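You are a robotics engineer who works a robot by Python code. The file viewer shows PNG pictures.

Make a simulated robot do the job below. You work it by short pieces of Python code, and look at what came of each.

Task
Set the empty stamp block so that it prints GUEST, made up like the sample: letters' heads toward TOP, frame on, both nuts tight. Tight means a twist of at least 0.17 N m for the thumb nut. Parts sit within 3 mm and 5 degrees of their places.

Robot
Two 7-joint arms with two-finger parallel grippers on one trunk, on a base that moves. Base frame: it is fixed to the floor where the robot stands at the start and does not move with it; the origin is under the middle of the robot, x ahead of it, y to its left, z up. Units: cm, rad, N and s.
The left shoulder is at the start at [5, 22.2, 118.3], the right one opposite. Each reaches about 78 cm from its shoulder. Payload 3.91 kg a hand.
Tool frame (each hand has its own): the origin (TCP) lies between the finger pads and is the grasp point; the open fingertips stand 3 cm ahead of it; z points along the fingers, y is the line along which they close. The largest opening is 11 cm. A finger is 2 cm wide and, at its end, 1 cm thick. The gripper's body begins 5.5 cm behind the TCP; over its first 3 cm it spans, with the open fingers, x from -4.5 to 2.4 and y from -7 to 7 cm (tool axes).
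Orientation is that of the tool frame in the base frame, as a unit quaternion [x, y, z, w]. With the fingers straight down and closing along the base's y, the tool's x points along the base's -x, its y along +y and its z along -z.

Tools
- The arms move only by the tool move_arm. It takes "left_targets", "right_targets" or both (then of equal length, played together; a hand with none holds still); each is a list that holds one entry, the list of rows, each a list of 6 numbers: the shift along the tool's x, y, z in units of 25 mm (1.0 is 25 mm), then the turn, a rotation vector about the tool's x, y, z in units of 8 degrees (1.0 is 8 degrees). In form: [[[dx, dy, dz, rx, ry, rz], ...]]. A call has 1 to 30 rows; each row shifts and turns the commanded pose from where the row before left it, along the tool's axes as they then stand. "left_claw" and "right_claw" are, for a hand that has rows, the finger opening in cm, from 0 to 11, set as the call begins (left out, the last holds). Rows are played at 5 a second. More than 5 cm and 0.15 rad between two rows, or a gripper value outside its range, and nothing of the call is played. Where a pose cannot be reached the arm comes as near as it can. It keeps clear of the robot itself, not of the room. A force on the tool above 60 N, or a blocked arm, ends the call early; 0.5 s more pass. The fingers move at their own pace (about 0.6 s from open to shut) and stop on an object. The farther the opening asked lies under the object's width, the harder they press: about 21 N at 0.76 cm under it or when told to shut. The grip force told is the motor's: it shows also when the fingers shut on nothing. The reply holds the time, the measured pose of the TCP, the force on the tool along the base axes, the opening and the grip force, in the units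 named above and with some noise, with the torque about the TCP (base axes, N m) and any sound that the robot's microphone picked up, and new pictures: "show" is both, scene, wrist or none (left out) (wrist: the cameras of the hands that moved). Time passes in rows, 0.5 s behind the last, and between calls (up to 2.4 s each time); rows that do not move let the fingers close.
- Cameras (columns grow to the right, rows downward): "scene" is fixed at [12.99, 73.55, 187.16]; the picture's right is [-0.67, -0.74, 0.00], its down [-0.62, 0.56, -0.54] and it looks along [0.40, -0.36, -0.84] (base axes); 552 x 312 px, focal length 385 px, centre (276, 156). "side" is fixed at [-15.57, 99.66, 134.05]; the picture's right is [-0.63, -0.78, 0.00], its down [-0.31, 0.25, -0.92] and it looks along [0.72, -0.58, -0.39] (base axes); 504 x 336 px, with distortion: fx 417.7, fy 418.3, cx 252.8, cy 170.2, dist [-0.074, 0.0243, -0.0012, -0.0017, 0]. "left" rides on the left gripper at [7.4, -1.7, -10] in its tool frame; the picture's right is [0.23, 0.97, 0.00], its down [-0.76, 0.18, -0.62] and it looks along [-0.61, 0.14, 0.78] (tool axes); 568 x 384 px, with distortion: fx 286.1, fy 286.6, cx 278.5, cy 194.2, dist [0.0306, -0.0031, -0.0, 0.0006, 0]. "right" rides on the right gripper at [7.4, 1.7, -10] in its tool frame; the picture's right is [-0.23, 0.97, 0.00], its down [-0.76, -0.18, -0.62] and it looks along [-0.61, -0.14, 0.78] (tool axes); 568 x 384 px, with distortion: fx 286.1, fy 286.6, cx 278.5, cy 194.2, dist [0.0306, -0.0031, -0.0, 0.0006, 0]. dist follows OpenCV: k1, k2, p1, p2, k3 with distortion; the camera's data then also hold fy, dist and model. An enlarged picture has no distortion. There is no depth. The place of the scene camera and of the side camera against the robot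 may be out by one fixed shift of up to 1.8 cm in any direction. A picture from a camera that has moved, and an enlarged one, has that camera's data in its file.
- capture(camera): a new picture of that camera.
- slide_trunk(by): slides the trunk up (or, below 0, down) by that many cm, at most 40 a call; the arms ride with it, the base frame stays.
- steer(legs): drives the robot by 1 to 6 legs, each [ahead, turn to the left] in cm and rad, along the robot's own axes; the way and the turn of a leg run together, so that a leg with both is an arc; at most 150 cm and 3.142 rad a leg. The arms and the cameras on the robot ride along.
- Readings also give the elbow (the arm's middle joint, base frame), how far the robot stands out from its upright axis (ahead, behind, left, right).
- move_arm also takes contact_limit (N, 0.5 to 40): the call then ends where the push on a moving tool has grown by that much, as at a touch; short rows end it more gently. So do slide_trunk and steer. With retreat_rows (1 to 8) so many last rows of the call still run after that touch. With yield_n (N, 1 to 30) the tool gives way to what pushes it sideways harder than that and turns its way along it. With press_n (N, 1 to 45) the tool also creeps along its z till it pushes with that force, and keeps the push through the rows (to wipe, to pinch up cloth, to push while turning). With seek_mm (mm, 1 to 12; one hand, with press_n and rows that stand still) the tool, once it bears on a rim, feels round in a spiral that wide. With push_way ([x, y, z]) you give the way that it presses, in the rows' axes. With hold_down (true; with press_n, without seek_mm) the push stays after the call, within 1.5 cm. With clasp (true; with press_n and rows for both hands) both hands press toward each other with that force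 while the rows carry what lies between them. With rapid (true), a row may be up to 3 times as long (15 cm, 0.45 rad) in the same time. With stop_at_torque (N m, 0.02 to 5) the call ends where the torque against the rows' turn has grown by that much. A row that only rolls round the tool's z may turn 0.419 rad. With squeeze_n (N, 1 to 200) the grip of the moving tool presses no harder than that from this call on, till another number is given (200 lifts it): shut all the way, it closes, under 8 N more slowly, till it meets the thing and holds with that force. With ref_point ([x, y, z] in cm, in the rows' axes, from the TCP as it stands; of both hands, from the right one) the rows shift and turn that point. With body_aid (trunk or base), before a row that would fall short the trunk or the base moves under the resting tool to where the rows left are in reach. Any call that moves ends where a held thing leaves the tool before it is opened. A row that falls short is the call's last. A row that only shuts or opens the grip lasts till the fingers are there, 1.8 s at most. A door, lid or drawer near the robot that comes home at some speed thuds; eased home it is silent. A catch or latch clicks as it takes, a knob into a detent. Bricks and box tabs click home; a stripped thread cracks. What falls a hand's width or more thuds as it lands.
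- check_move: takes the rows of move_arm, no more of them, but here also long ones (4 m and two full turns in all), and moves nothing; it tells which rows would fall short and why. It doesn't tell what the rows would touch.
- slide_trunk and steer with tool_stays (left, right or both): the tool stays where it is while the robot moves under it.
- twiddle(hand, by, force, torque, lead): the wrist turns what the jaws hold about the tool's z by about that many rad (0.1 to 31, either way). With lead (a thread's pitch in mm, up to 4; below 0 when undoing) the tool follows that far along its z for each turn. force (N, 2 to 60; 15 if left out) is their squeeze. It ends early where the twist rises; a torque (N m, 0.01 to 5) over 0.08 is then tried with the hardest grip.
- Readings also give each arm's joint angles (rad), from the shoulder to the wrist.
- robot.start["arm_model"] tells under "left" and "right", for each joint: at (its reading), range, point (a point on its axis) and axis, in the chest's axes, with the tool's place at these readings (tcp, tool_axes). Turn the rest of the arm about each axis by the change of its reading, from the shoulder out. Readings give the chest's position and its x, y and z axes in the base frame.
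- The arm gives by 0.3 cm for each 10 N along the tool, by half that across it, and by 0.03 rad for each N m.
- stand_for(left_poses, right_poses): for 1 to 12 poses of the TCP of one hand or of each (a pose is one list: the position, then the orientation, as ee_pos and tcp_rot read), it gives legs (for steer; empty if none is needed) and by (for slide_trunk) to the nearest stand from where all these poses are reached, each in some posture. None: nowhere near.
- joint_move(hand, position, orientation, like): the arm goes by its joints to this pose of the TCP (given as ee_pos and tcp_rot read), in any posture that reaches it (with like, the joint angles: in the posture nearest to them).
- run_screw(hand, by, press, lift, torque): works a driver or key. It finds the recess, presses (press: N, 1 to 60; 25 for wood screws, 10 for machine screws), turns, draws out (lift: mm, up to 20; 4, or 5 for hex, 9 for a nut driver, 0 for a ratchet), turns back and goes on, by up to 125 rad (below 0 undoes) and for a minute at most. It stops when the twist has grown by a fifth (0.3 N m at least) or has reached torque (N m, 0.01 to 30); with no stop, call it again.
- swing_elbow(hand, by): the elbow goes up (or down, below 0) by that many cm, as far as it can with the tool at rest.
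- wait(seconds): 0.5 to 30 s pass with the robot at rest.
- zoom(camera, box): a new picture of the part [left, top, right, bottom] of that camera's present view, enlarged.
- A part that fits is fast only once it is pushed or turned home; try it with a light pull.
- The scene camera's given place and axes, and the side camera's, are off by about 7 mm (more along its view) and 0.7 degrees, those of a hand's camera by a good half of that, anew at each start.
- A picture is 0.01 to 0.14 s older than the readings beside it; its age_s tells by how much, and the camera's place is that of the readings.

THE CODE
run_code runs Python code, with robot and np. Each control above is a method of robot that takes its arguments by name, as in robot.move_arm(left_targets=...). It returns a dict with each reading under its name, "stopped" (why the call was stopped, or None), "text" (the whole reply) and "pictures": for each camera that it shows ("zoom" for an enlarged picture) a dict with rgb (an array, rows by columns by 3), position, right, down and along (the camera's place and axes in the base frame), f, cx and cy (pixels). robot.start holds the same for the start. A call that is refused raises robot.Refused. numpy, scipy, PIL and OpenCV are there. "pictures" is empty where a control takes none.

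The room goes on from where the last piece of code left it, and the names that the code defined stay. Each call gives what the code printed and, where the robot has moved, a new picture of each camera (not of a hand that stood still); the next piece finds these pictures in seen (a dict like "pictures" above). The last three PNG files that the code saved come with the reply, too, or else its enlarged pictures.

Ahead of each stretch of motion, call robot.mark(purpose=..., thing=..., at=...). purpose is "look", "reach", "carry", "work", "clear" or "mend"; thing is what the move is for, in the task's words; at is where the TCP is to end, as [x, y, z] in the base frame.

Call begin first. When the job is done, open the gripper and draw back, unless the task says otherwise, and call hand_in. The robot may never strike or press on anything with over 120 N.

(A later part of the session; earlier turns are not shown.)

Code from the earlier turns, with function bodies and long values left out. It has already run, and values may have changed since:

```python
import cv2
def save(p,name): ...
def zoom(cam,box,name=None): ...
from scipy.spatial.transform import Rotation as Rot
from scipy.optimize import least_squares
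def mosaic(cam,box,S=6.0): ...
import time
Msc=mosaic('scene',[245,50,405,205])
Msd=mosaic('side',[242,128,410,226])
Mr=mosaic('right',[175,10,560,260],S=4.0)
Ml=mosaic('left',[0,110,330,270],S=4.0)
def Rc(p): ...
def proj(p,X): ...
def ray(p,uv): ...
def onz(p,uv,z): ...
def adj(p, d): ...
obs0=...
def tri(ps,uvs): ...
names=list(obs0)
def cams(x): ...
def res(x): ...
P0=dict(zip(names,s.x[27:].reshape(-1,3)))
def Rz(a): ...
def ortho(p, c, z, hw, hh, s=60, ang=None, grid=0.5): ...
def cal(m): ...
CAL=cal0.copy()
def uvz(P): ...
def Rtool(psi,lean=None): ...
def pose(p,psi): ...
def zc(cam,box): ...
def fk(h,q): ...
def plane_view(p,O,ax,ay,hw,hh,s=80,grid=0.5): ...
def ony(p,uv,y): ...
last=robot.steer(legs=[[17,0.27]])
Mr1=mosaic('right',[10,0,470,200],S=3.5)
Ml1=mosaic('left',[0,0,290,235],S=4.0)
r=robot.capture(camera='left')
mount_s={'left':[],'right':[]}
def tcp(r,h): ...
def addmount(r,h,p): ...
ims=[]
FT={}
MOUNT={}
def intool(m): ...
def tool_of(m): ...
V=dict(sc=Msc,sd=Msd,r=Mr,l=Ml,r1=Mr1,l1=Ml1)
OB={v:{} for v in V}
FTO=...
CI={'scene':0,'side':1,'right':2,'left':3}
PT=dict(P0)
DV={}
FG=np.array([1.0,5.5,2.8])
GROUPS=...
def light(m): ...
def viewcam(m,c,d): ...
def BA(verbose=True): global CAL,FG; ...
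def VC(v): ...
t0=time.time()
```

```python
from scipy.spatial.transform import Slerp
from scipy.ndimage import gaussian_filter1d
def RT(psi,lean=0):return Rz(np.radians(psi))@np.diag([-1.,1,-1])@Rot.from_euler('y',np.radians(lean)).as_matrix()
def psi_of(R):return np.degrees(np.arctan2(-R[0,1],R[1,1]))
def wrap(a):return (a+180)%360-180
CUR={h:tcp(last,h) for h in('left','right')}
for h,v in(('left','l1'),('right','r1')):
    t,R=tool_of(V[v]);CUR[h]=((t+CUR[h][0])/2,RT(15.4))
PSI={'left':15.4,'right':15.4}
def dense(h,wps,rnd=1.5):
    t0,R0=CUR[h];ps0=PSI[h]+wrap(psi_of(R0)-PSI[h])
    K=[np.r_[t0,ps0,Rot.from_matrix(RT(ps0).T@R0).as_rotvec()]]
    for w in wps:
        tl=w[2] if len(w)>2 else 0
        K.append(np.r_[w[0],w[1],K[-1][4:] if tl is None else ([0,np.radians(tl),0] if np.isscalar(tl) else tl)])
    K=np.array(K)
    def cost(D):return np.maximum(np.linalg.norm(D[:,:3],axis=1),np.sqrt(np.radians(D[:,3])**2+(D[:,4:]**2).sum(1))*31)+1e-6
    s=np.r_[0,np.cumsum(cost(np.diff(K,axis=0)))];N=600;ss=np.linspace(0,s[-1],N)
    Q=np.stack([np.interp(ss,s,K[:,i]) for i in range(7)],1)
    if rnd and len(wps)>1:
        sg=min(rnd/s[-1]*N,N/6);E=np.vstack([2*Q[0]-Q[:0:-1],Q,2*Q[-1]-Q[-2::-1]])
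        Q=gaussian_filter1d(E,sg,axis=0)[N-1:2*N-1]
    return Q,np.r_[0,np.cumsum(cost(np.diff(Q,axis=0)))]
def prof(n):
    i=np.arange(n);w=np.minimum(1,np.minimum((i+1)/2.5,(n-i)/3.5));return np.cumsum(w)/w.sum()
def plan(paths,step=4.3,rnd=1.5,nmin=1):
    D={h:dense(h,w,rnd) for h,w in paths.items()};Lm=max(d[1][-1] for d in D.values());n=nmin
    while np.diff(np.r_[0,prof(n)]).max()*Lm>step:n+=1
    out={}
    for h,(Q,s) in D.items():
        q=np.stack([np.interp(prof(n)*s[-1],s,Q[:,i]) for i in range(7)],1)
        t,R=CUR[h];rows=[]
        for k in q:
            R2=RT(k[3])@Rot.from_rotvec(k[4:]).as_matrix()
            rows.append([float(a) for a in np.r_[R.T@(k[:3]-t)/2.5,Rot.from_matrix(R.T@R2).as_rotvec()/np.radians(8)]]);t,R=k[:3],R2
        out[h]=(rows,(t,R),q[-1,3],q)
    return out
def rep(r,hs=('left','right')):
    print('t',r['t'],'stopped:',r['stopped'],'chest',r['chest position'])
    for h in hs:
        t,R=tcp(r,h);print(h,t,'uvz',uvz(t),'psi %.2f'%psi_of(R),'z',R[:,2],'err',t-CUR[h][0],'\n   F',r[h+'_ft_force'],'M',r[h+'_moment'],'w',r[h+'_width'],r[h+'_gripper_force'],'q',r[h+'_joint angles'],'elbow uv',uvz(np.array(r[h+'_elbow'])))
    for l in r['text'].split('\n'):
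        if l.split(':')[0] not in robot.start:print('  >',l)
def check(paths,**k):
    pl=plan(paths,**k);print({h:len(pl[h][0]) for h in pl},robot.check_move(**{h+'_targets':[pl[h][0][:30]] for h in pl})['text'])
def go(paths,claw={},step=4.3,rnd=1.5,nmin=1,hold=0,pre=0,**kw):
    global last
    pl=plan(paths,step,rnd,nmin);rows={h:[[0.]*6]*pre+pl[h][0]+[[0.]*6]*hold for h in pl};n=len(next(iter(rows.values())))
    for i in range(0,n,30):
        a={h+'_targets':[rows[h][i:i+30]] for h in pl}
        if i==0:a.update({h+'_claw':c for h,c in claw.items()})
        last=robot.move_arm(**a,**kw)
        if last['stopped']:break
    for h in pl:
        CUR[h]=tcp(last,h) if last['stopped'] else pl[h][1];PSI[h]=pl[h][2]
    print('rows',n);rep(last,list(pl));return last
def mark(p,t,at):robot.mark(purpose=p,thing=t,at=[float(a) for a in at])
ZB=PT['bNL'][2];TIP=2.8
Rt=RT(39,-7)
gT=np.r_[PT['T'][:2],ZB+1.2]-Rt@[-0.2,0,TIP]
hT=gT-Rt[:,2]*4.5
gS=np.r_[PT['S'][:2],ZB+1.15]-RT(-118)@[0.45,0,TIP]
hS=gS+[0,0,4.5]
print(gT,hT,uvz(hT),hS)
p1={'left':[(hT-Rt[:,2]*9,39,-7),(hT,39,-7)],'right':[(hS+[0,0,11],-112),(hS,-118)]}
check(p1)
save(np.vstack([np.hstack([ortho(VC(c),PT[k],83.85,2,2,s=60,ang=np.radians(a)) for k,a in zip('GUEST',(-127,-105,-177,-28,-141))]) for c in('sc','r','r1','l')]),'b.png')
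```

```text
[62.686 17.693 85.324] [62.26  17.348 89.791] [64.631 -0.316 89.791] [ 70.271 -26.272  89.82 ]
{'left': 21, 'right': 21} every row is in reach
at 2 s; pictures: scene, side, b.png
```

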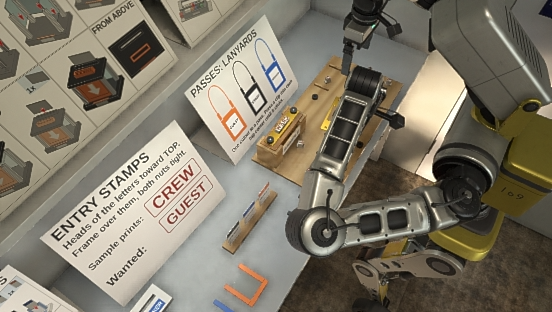

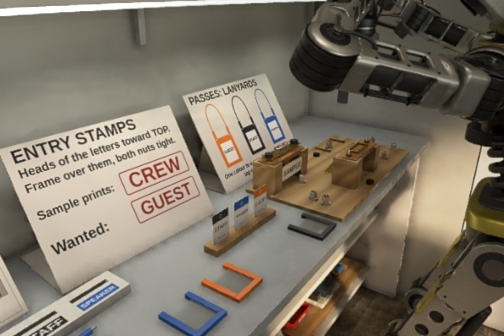

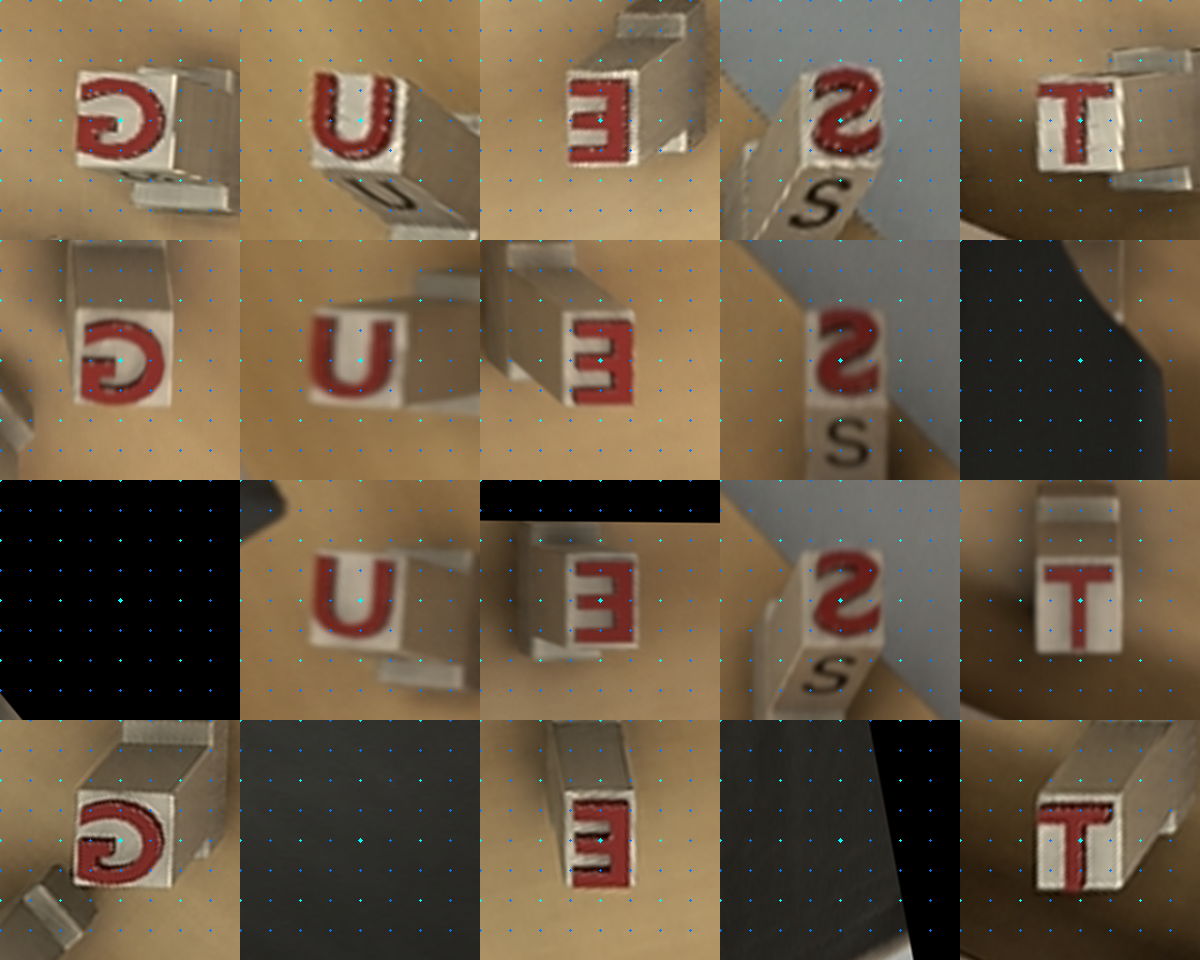

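```python
mark('reach','letter T',gT)
go(p1,claw={'left':2.6,'right':3.0});
```

```text
rows 21
t 6.4 stopped: None chest [16.93, 2.26, 118.3]
left [62.15 17.29 89.93] uvz [64.509 -0.342 89.93 ] psi 39.07 z [ 0.098  0.075 -0.992] err [-0.11  -0.058  0.139] 
   F [-0.6, 0.3, 0.3] M [0.01, -0.01, 0.0] w 2.62 0.0 q [1.452, 0.241, -1.726, 1.445, -1.791, 1.382, -1.482] elbow uv [ 51.204  24.559 114.28 ]
right [ 70.13 -26.13  89.69] uvz [ 60.327 -44.29   89.69 ] psi -117.74 z [ 0.002  0.004 -1.   ] err [-0.141  0.142 -0.13 ] 
   F [-0.5, 0.4, -0.2] M [-0.04, 0.0, 0.02] w 3.01 0.0 q [1.48, 1.211, -1.768, 1.559, -1.599, 1.286, -0.464] elbow uv [ 33.726 -51.977 116.73 ]
  > left joints allow a turn about the tool's z of: [1.396, -5.061]
  > right joints allow a turn about the tool's z of: [3.316, -2.443]
at 6 s; pictures: scene, right, left, side
```

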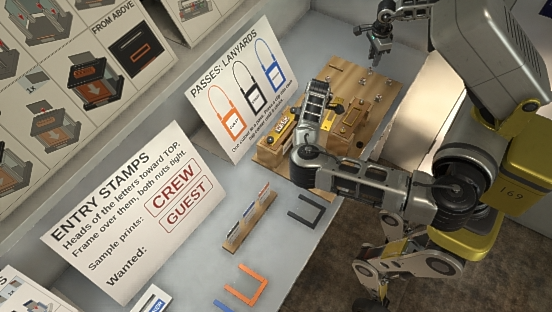

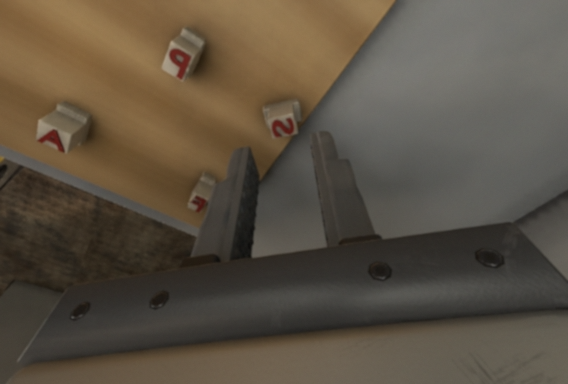

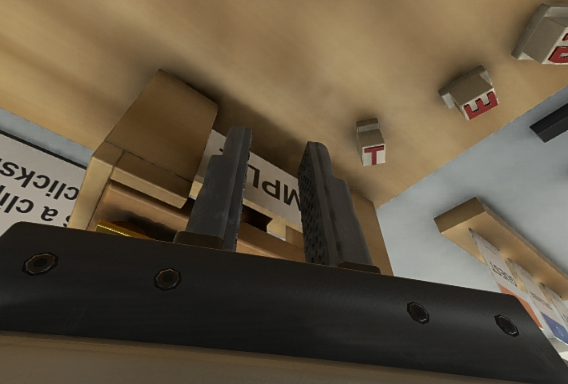

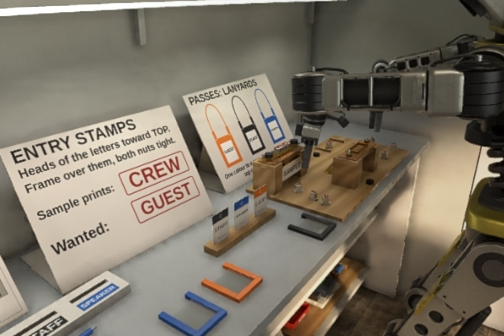

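```python
Ml2=mosaic('left',[60,0,568,260],S=3);Mr2=mosaic('right',[20,10,400,240],S=3.5);Ms2=mosaic('side',[245,90,400,215],S=6)
save(Ml2,'a.png');save(Mr2,'b.png');save(Ms2,'c.png')
for m,n in((Ml2,'l'),(Mr2,'r')):
    print(n,tool_of(m)[0],{k:np.round(proj(cal(m),PT[k])).tolist() for k in 'GETSAFP'})
print(seen['left']['position'],seen['left']['age_s'])
t,R=tcp(last,'left');print([proj(cal(Ms2),t+R@[0,y,2.8]) for y in(-1.3,1.3)],proj(cal(Ms2),PT['T']))
```

```text
l [62.183 17.262 89.848] {'G': [1497.0, 159.0], 'E': [1243.0, 322.0], 'T': [644.0, 386.0], 'S': [7973.0, 6279.0], 'A': [4361.0, 5650.0], 'F': [3427.0, 3694.0], 'P': [19864.0, 16462.0]}
r [ 70.347 -26.273  89.86 ] {'G': [-14378.0, -6725.0], 'E': [-35634.0, -19838.0], 'T': [234585.0, 184770.0], 'S': [905.0, 391.0], 'A': [114.0, 440.0], 'F': [607.0, 664.0], 'P': [545.0, 169.0]}
[56.62 10.56 98.87] 0.137
[array([364.905, 435.874]), array([359.98 , 456.103])] [341.728 504.452]
at 6 s; pictures: a.png, b.png, c.png
```

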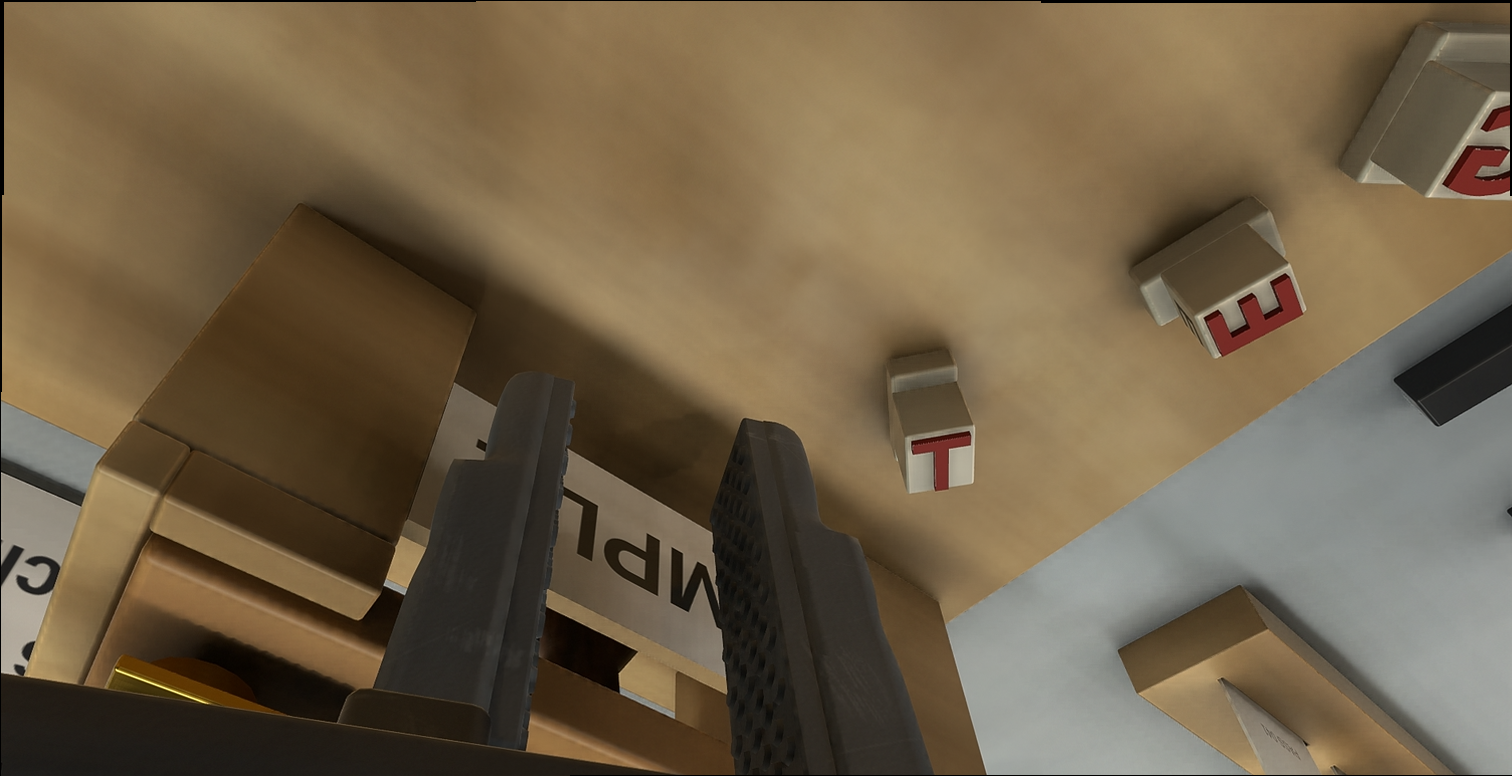

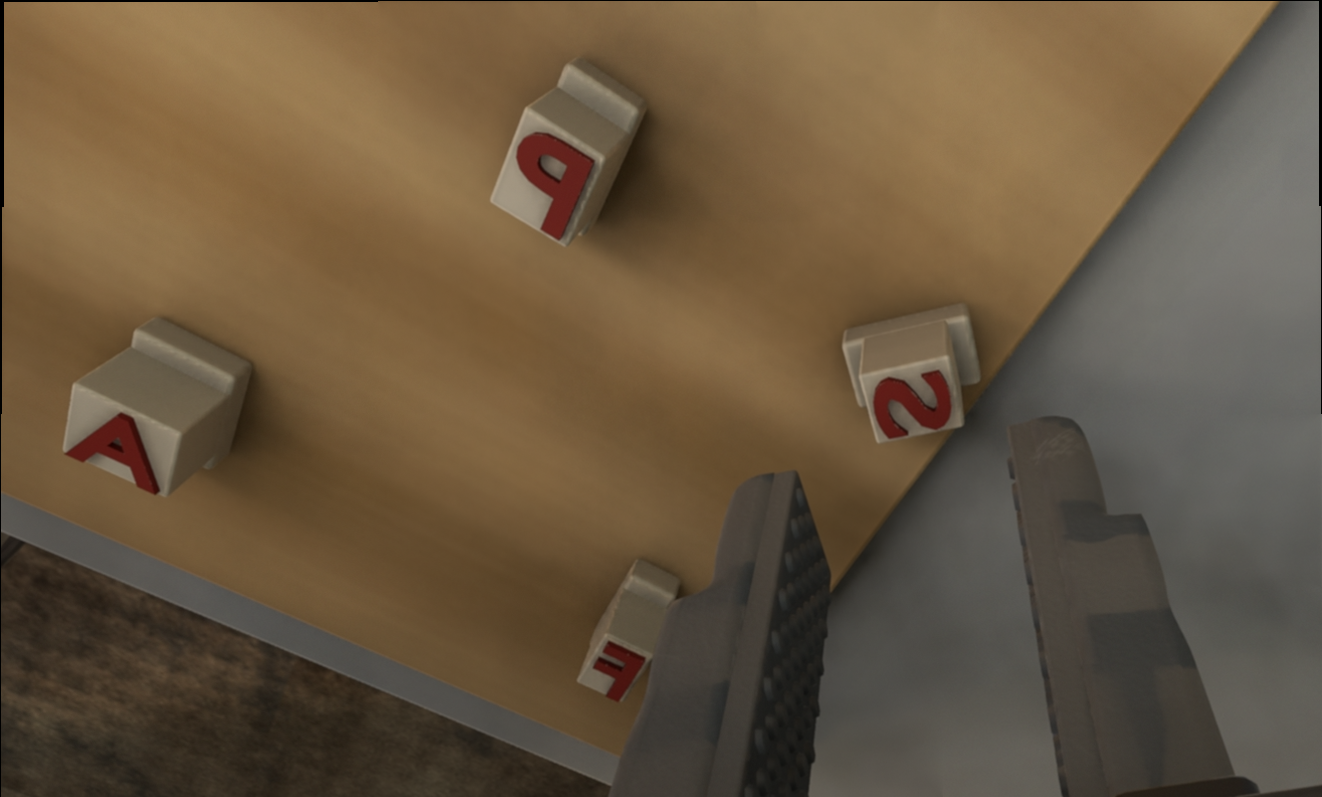

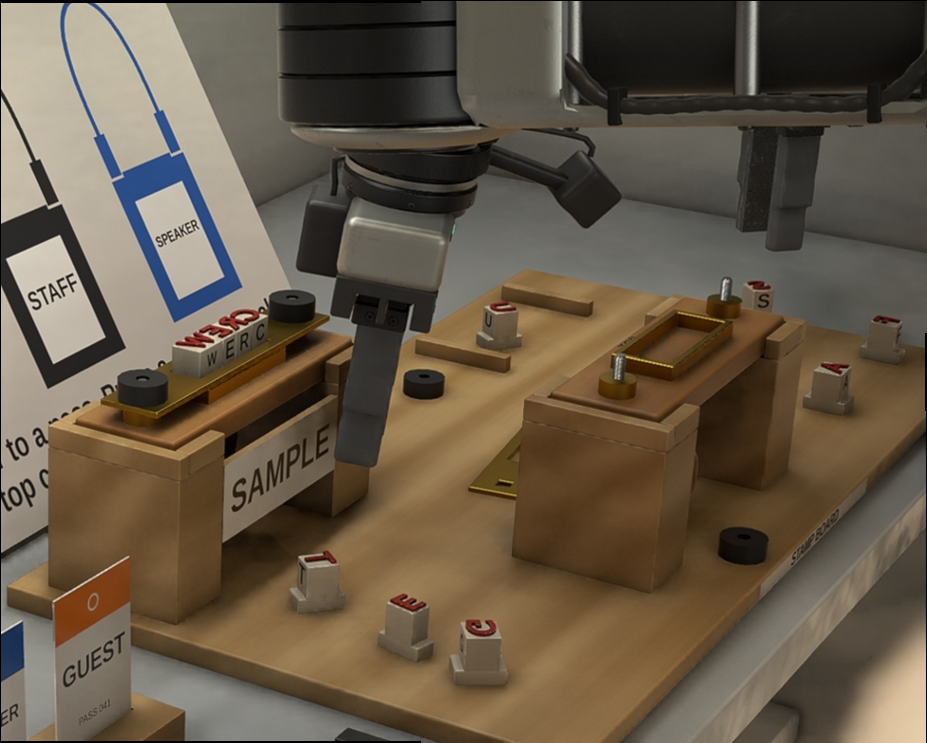

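```python
V['l2']=Ml2;V['r2']=Mr2
OB['l2']=dict(E=(1254,314));OB['r2']=dict(S=(912,404),P=(553,181),A=(116,452),F=(614,671))
Tn=tri([cal(Ml2),cal(Ms2)],[(942,461),(319,560)]);print(Tn,uvz(Tn),Tn-PT['T'])
save(np.vstack([np.hstack([ortho(cal(Ml2),Tn,83.8,2,2,s=100,ang=np.radians(-141)),ortho(cal(Ml2),PT['E'],83.8,2,2,s=100,ang=np.radians(-177)),ortho(cal(Mr2),PT['S'],83.8,2,2,s=100,ang=np.radians(-28))]),
np.hstack([ortho(cal(Ml2),Tn,ZB,2,2,s=100,ang=np.radians(-141)),ortho(cal(Ml2),PT['E'],ZB,2,2,s=100,ang=np.radians(-177)),ortho(cal(Mr2),PT['S'],ZB,2,2,s=100,ang=np.radians(-28))])]),'a.png')
Mc2=mosaic('scene',[245,20,410,205]);save(Mc2,'b.png')
```

```text
[59.241 23.366 83.836] [63.37   6.298 83.836] [-3.864  5.334 -0.072]
at 6 s; pictures: a.png, b.png
```

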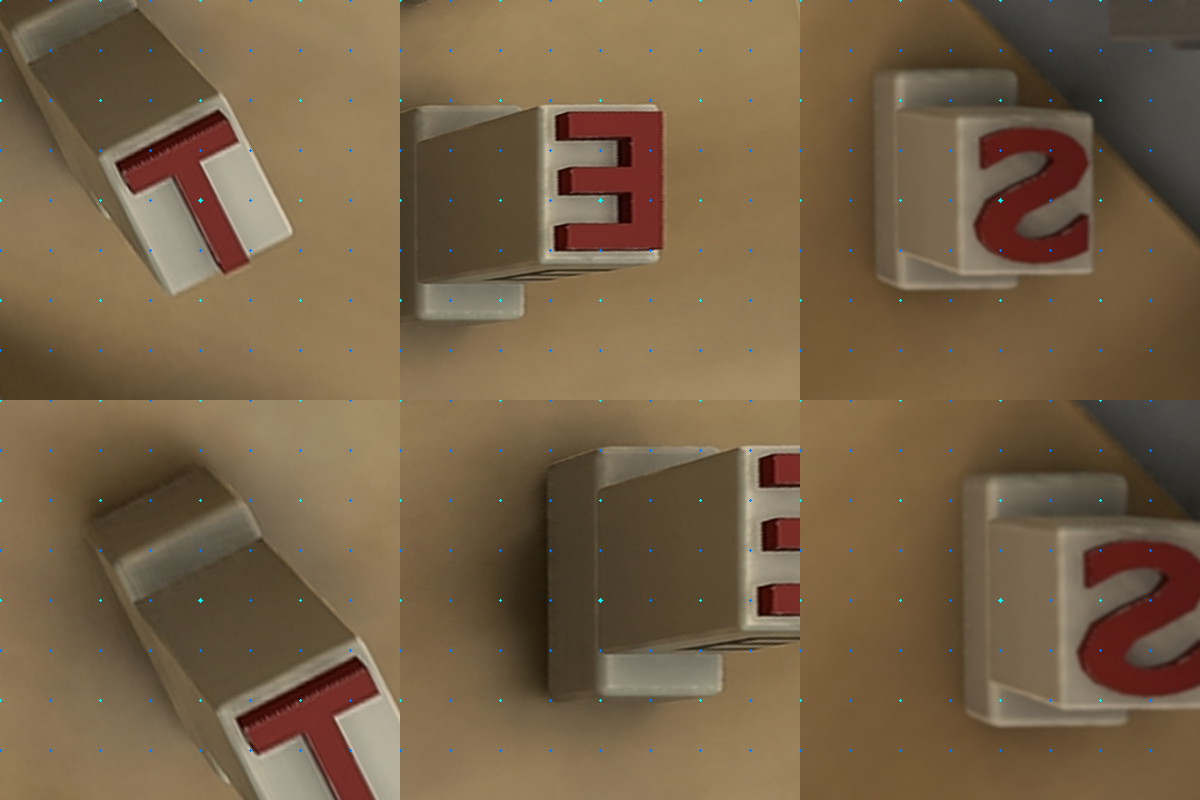

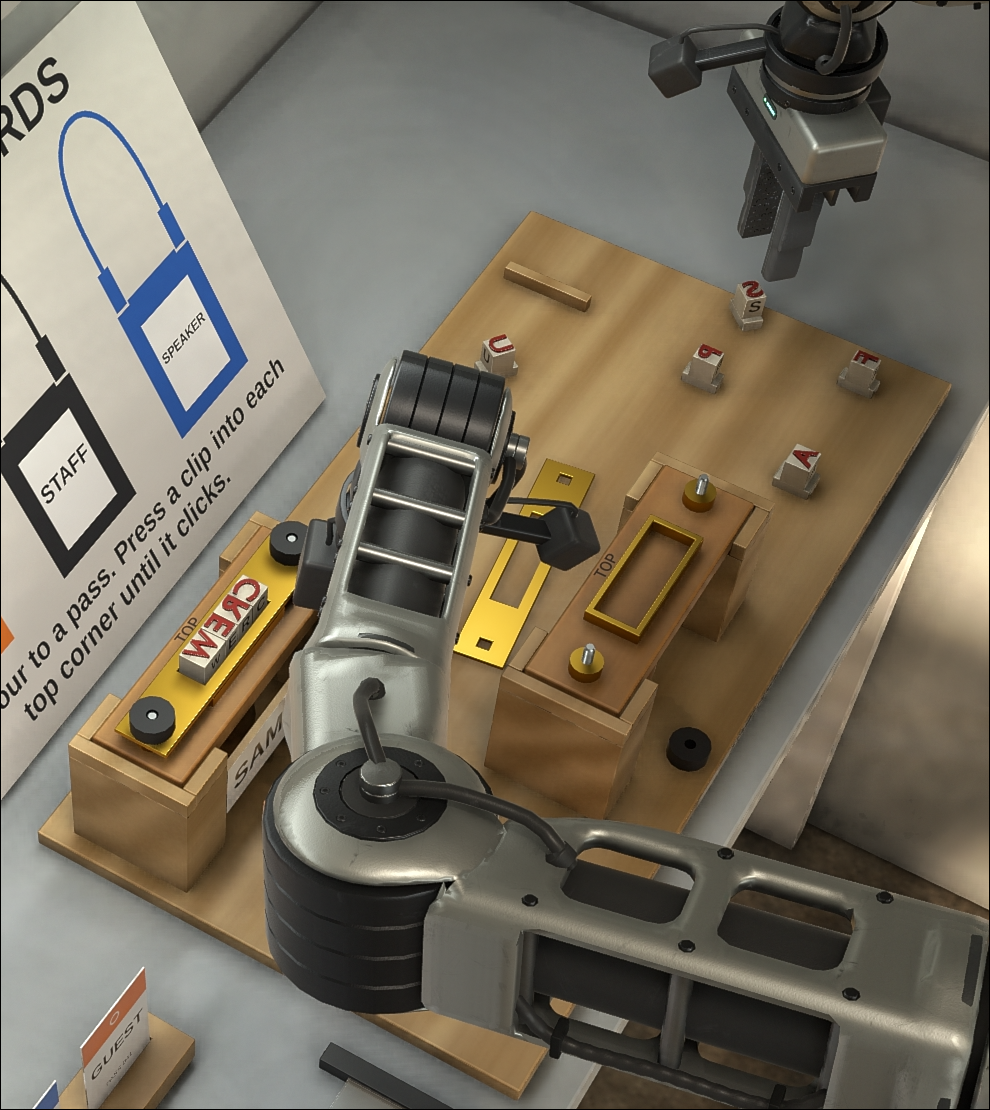

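```python
def o2w(c,z,ang,s,dx,dy):
    a=np.radians(ang);u=-dy/s;v=-dx/s
    return np.array([c[0]+u*np.cos(a)-v*np.sin(a),c[1]+u*np.sin(a)+v*np.cos(a),z])
HD=dict(zip('GUEST',(-127,-105,-177,-28,-141)))
rd={'sc':dict(G=(127.5,119.5),U=(118.5,121),E=(123,119),S=(123,117.5),T=(120.5,123.5)),
'r':dict(G=(124.5,118),U=(118.5,119.5),E=(118.5,118.5),S=(125.5,117.5)),
'r1':dict(U=(117.5,120.5),E=(122,121),S=(122.5,119),T=(119.5,125)),
'l':dict(G=(125.5,119),E=(120.5,118.5),T=(119.5,122.5))}
for v in rd:
    for k,(x,y) in rd[v].items():OB[v][k+'c']=tuple(proj(VC(v),o2w(PT[k],83.85,HD[k],60,x-120,y-120)))
OB['l2']={'Ec':tuple(proj(cal(Ml2),o2w(PT['E'],83.8,-177,100,0,-16))),'T2c':tuple(proj(cal(Ml2),o2w(Tn,83.8,-141,100,-2.5,-7))),'sb1':(301,203),'sb2':(476,310),'st1':(97,464)}
OB['r2']={'Sc':tuple(proj(cal(Mr2),o2w(PT['S'],83.8,-28,100,24.5,-7.5))),'P':(547,179),'A':(120,443),'F':(613,669)}
OB['l'].update(sb1=(824,450),sb2=(896,448));OB['r1'].update(sb1=(1046,353),sb2=(1129,337),st1=(1060,419));OB['sc'].update(st1=(370,387),sb2=(327,523),sb1=(361,474));OB['sd'].update(st1=(394,117),sb1=(385,267))
V['sd2']=Ms2;OB['sd2']={'T2c':(319,562)}
GROUPS+=[['Gc','Uc','Ec','Sc','Tc','T2c']];GROUPS[0]+=['sb1','sb2']
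BA()
```

```text
cost 92.40429894894629 399 168
[[ 0.204  0.056 -0.829  0.008 -0.002 -0.004]
 [-0.27   0.2    0.836 -0.004  0.003 -0.   ]
 [-0.189 -0.079 -0.306  0.003 -0.005 -0.008]
 [ 0.075 -0.051  0.483 -0.003  0.004 -0.002]] [ 0.451 -0.009  0.232] FG [0.975 5.552 2.898] [0.011 0.027 0.169]
sd [0.031 0.109 0.134 0.002 0.002 0.001 0.03  0.108 0.132 0.002 0.002 0.001] [0.073 0.039 0.175]
sc  rms 0.9 sb1 [-0.952  3.836]
sd  rms 0.9 snutL [0.338 2.564]
r [-0.023  0.028  0.027  0.001 -0.     0.001] rms 0.9 fNR [-0.735  2.617]
l [ 0.014  0.025  0.026  0.002 -0.     0.001] rms 0.6 G [1.285 0.113]
r1 [ 0.014 -0.046 -0.07  -0.001  0.    -0.001] rms 1.1 st1 [0.91  4.784]
l1 [-0.041 -0.026  0.026 -0.001  0.    -0.   ] rms 0.5 G [ 0.806 -1.105]
l2 [ 0.052 -0.002 -0.021 -0.    -0.001  0.   ] rms 0.8 sb2 [-1.099  1.585]
r2 [-0.015  0.02   0.     0.     0.     0.   ] rms 0.6 A [-0.002  1.178]
sd2  rms 0.7 T2c [-0.33  -0.948]
A [ 58.982 -17.431  83.797] [ 51.979 -32.877  83.797]
E [53.351 23.431 83.798] [57.722  7.968 83.798]
Ec [53.358 23.455 83.672] [57.735  7.99  83.672]
F [ 61.656 -26.606  83.791] [ 52.045 -42.434  83.791]
G [49.543 22.747 83.799] [53.872  8.351 83.799]
Gc [49.476 22.794 83.674] [53.821  8.415 83.674]
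P [ 68.545 -19.679  83.799] [ 60.564 -37.651  83.799]
S [ 70.405 -25.957  83.79 ] [ 60.639 -44.199  83.79 ]
Sc [ 70.43  -26.076  83.674] [ 60.63  -44.32   83.674]
T [63.001 17.964 83.788] [65.512  0.074 83.788]
T2c [59.257 23.274 83.667] [63.361  6.205 83.667]
Tc [63.078 17.998 83.673] [65.596  0.086 83.673]
U [ 77.71  -10.461  83.793] [ 71.898 -31.287  83.793]
Uc [ 77.782 -10.484  83.673] [ 71.962 -31.329  83.673]
bFL [70.202 33.449 81.317] [76.669 13.003 81.317]
bFR [ 86.501 -23.059  81.313] [ 76.914 -45.807  81.313]
bNL [41.629 25.148 81.311] [46.915 12.823 81.311]
bNR [ 57.895 -31.22   81.321] [ 47.167 -45.846  81.321]
fFL [63.887  7.527 81.547] [ 63.514 -10.208  81.547]
fFR [70.405 -7.395 81.551] [ 65.708 -26.342  81.551]
fNR [67.634 -8.671 81.552] [ 62.694 -26.814  81.552]
nut1 [49.928  2.837 82.298] [ 48.804 -10.908  82.298]
nut2 [75.294 -1.178 82.302] [ 72.109 -21.698  82.302]
pFL [56.53   6.154 90.841] [56.061 -9.519 90.841]
pFR [58.692 -1.52  90.85 ] [ 56.046 -17.492  90.85 ]
pNL [53.464  5.312 90.846] [52.882 -9.492 90.846]
pNR [55.747 -2.438 90.858] [ 52.961 -17.571  90.858]
postL [54.124  8.582 92.065] [54.41  -6.527 92.065]
postR [57.988 -4.874 92.062] [ 54.452 -20.527  92.062]
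sb1 [67.094 11.801 81.327] [67.766 -6.972 81.327]
sb2 [66.007 15.545 81.324] [67.743 -3.074 81.324]
snutL [66.06  28.578 92.177] [71.354  9.449 92.177]
snutR [69.924 15.154 92.177] [71.405 -4.52  92.177]
st1 [67.011 11.778 89.749] [67.68  -6.972 89.749]
at 6 s; pictures: none, as the robot has not moved
```

```python
ZB=PT['bNL'][2];TIP=FG[2]
gT=np.r_[PT['T2c'][:2],ZB+1.15+TIP]
mark('reach','letter T',gT)
go({'left':[(gT+[0,0,4.3],67.1,0),(gT+[0,0,2.0],67.1,0)]},step=2.5,rnd=1.0)
def snap(h,box=(190,60,390,220),S=6):return mosaic(h,list(box),S=S)
Ml3=snap('left');print(tool_of(Ml3)[0]-CUR['left'][0],psi_of(tool_of(Ml3)[1]))
save(Ml3,'a.png')
save(ortho(cal(Ml3),PT['T2c'],PT['T2c'][2],2,2,s=100,ang=np.radians(-112.9)),'b.png')
```

```text
rows 9
t 8.6 stopped: None chest [16.94, 2.26, 118.35]
left [59.35 23.38 87.59] uvz [63.479  6.281 87.59 ] psi 67.41 z [ 0.001 -0.002 -1.   ] err [0.093 0.106 0.231] 
   F [0.5, -0.4, 0.4] M [0.03, -0.02, 0.0] w 2.62 0.0 q [1.393, 0.449, -1.71, 1.525, -1.724, 1.347, -1.127] elbow uv [ 49.388  30.792 113.22 ]
  > left joints allow a turn about the tool's z of: [1.745, -4.189]
[-0.043  0.201 -0.002] 67.4072131896751
at 9 s; pictures: scene, left, side, a.png, b.png
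```

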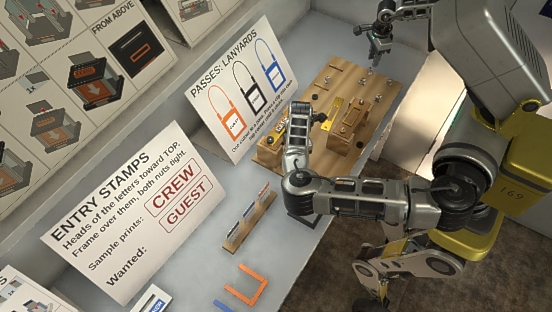

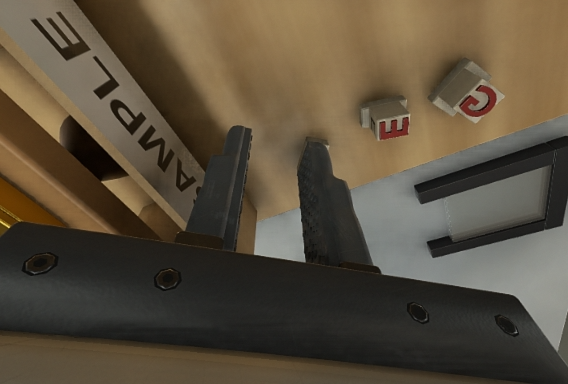

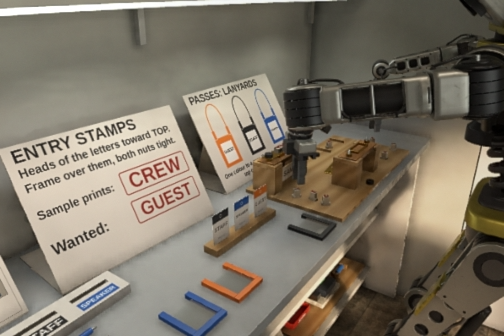

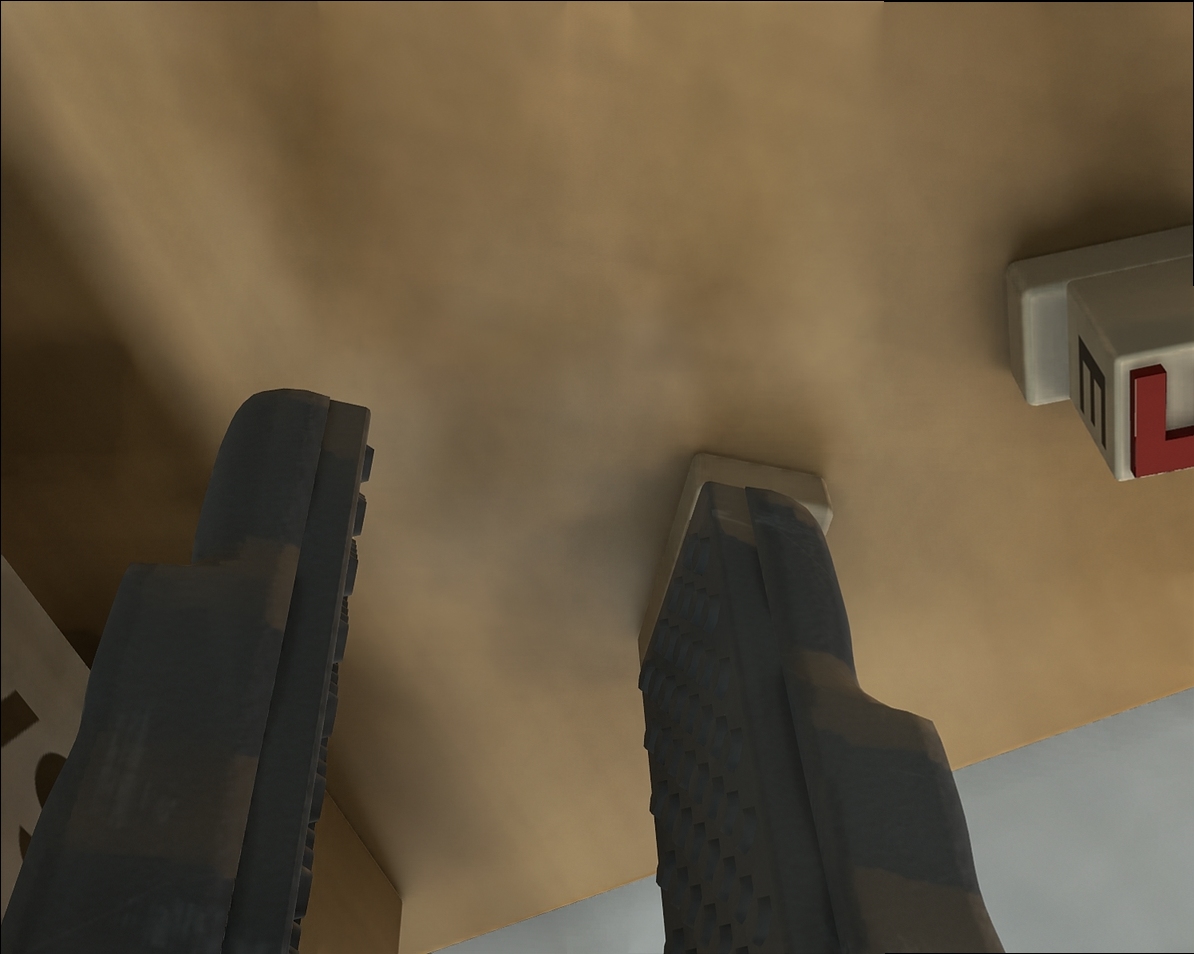

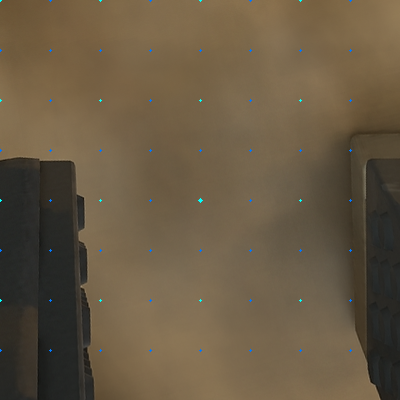

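```python
Ms3=mosaic('side',[270,150,354,215],S=6);save(cv2.resize(Ms3['rgb'],None,fx=2,fy=2,interpolation=cv2.INTER_CUBIC),'a.png')
c=onz(cal(Ml3),(740,560),ZB);print(c,uvz(c))
save(np.hstack([ortho(cal(Ml3),c,ZB,2.5,2.5,s=100,ang=np.radians(-105)),ortho(cal(Ms3),c,ZB,2.5,2.5,s=100,ang=np.radians(-105))]),'b.png')
```

```text
[57.222 25.818 81.311] [62.098  9.208 81.311]
at 9 s; pictures: a.png, b.png
```

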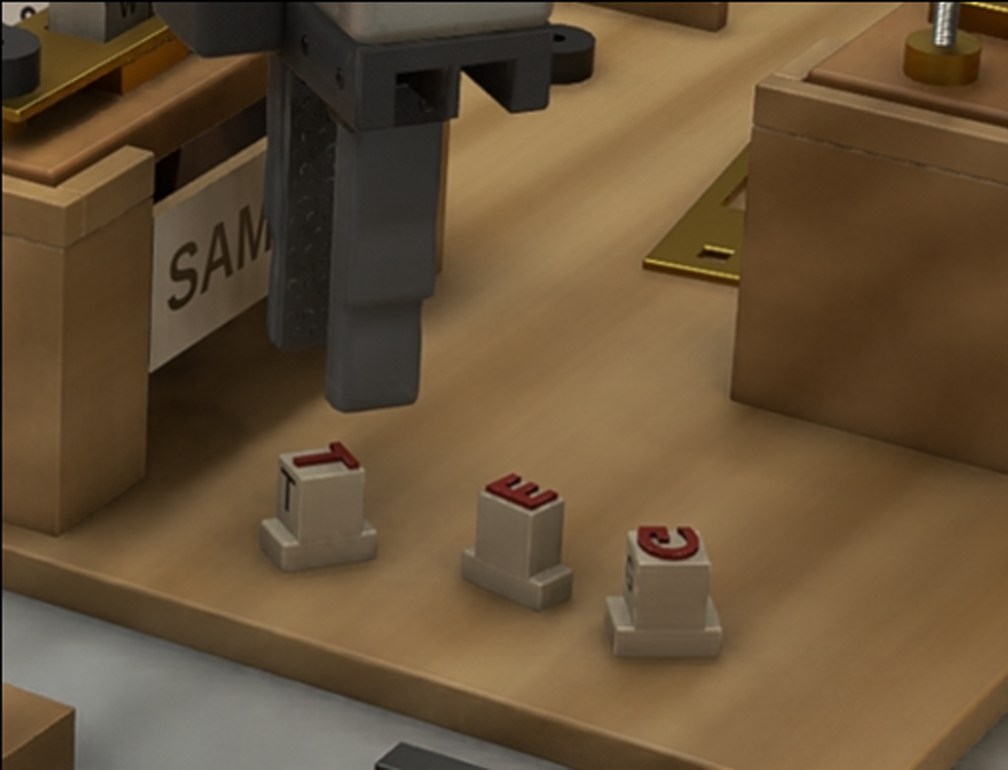

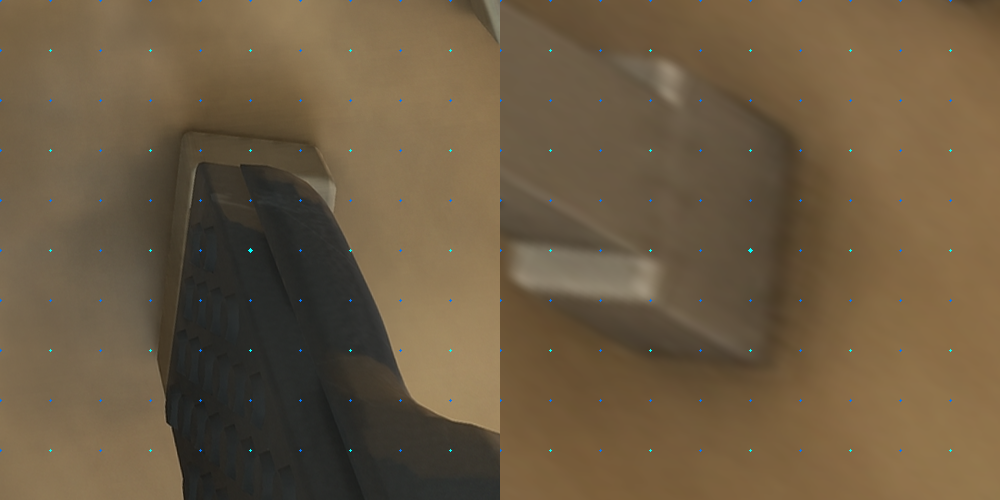

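```python
T3=o2w(c,ZB,-105,100,-13,1);print(T3,uvz(T3))
CUR['left']=(CUR['left'][0]+[-0.02,0.12,0.03],RT(67.3))
gT=np.r_[T3[:2],ZB+1.15+TIP]
mark('reach','letter T',gT)
go({'left':[(gT+[0,0,1.9],69,0)]},claw={'left':3.6},step=1.5)
Ml4=snap('left');print(tool_of(Ml4)[0]-CUR['left'][0],psi_of(tool_of(Ml4)[1]))
save(np.hstack([ortho(cal(Ml4),T3,z,2.5,2.5,s=100,ang=np.radians(-111)) for z in(ZB,PT['T2c'][2])]),'b.png')
```

```text
[57.35  25.794 81.311] [62.215  9.15  81.311]
rows 3
t 9.4 stopped: None chest [16.93, 2.27, 118.35]
left [57.33 25.8  87.48] uvz [62.197  9.161 87.48 ] psi 68.81 z [ 0.002 -0.003 -1.   ] err [-0.02   0.006  0.221] 
   F [0.6, -1.1, -0.8] M [0.01, 0.01, 0.0] w 3.62 0.1 q [1.393, 0.55, -1.717, 1.627, -1.74, 1.339, -1.101] elbow uv [ 47.93   33.493 113.22 ]
  > left joints allow a turn about the tool's z of: [1.92, -4.189]
[-0.167  0.038  0.114] 68.95192514064604
at 9 s; pictures: scene, left, side, b.png
```

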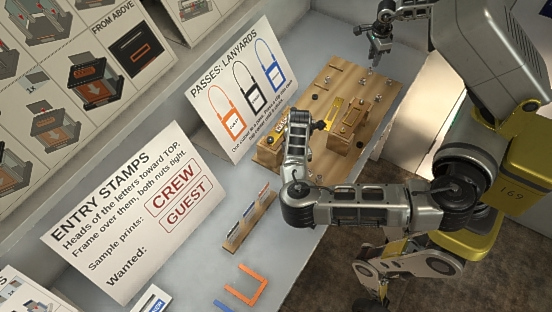

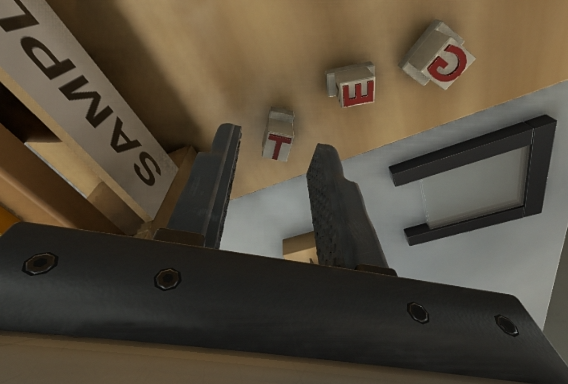

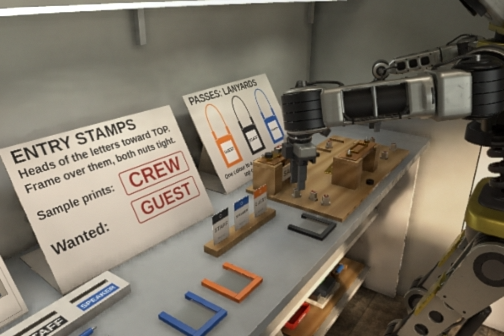

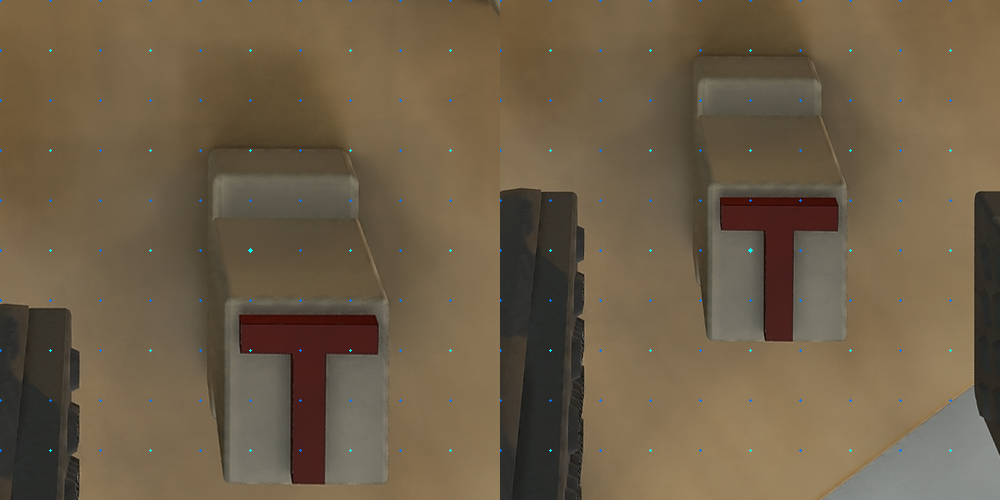

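```python
Ms4=mosaic('side',[270,150,354,215],S=6)
a=Ms3['rgb'][218:290,125:195];r=cv2.matchTemplate(Ms4['rgb'][198:310,105:215],a,cv2.TM_CCOEFF_NORMED);print(cv2.minMaxLoc(r))
Ml4b=snap('left',(190,20,480,200));print(tool_of(Ml4b)[0]-CUR['left'][0],Ml4b['tiles'][0]['age_s'])
save(np.hstack([ortho(cal(Ml4b),T3,PT['T2c'][2],2.5,2.5,s=100,ang=np.radians(-111)),ortho(cal(Ml4b),PT['Ec'],PT['T2c'][2],2.5,2.5,s=100,ang=np.radians(-111))]),'b.png')
def fkw(r,h):
    t,R,_=fk(h,r[h+'_joint angles']);A=np.array(r['chest axes']).T;return A@t+r['chest position'],A@R
print(fkw(last,'left')[0]-CUR['left'][0],fkw(last,'right')[0]-CUR['right'][0],tcp(last,'right')[0]-CUR['right'][0])
```

```text
(-0.2128640115261078, 0.5903730392456055, (40, 37), (20, 20))
[-0.167  0.038  0.114] 0.132
[ 0.063 -0.068  0.302] [-0.003  0.065 -0.046] [-0.141  0.152 -0.1  ]
at 9 s; pictures: b.png
```

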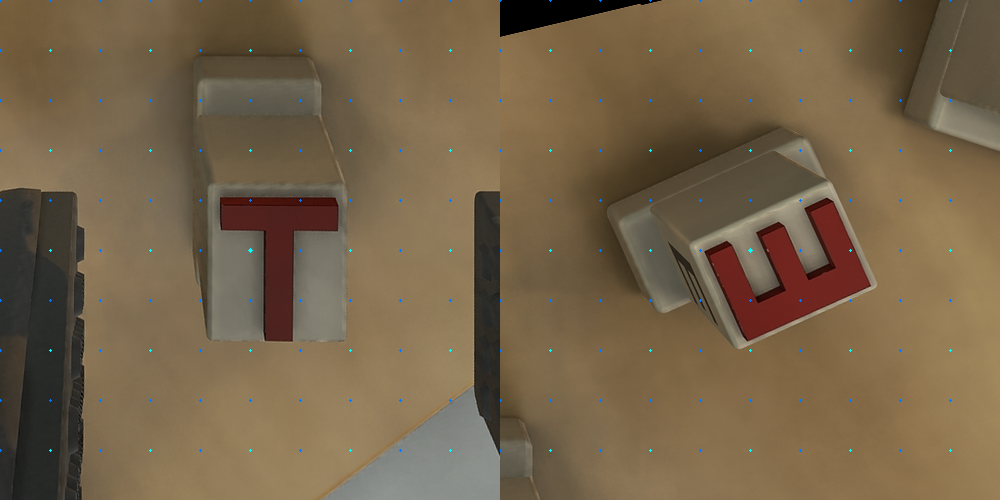

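```python
def grip(h,w,n=3,**kw):
    global last
    last=robot.move_arm(**{h+'_targets':[[[0.]*6]*n],h+'_claw':w},**kw);rep(last,[h]);return last
go({'left':[(gT,69,0)]},claw={'left':2.6},step=0.9,contact_limit=6)
if not last['stopped']: grip('left',0,n=4)
Ml5=snap('left',(200,20,520,220));print(tool_of(Ml5)[0]-CUR['left'][0])
save(Ml5,'a.png')
Ms5=mosaic('side',[270,150,354,215],S=6);save(cv2.resize(Ms5['rgb'],None,fx=2,fy=2,interpolation=cv2.INTER_CUBIC),'b.png')
```

```text
rows 3
t 10.5 stopped: None chest [16.94, 2.27, 118.35]
left [57.28 25.75 85.53] uvz [62.135  9.127 85.53 ] psi 68.81 z [ 0.001 -0.002 -1.   ] err [-0.07  -0.044  0.171] 
   F [0.1, 1.6, -0.6] M [0.03, -0.03, 0.02] w 2.59 0.0 q [1.358, 0.538, -1.733, 1.595, -1.766, 1.306, -1.11] elbow uv [ 48.167  32.791 112.29 ]
  > left joints allow a turn about the tool's z of: [1.92, -4.189]
t 11.7 stopped: None chest [16.94, 2.26, 118.35]
left [57.28 25.74 85.53] uvz [62.132  9.117 85.53 ] psi 68.81 z [ 0.001 -0.002 -1.   ] err [-0.07  -0.054  0.171] 
   F [0.5, -0.3, 0.0] M [0.03, 0.0, 0.01] w 1.33 21.4 q [1.358, 0.538, -1.733, 1.595, -1.766, 1.306, -1.11] elbow uv [ 48.167  32.791 112.29 ]
  > left_mean force: [0.21, -0.01, 0.14]
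  > right_mean force: [0.09, 0.1, -0.29]
  > left joints allow a turn about the tool's z of: [1.92, -4.189]
[-0.032 -0.009  0.037]
at 12 s; pictures: scene, left, side, a.png, b.png
```

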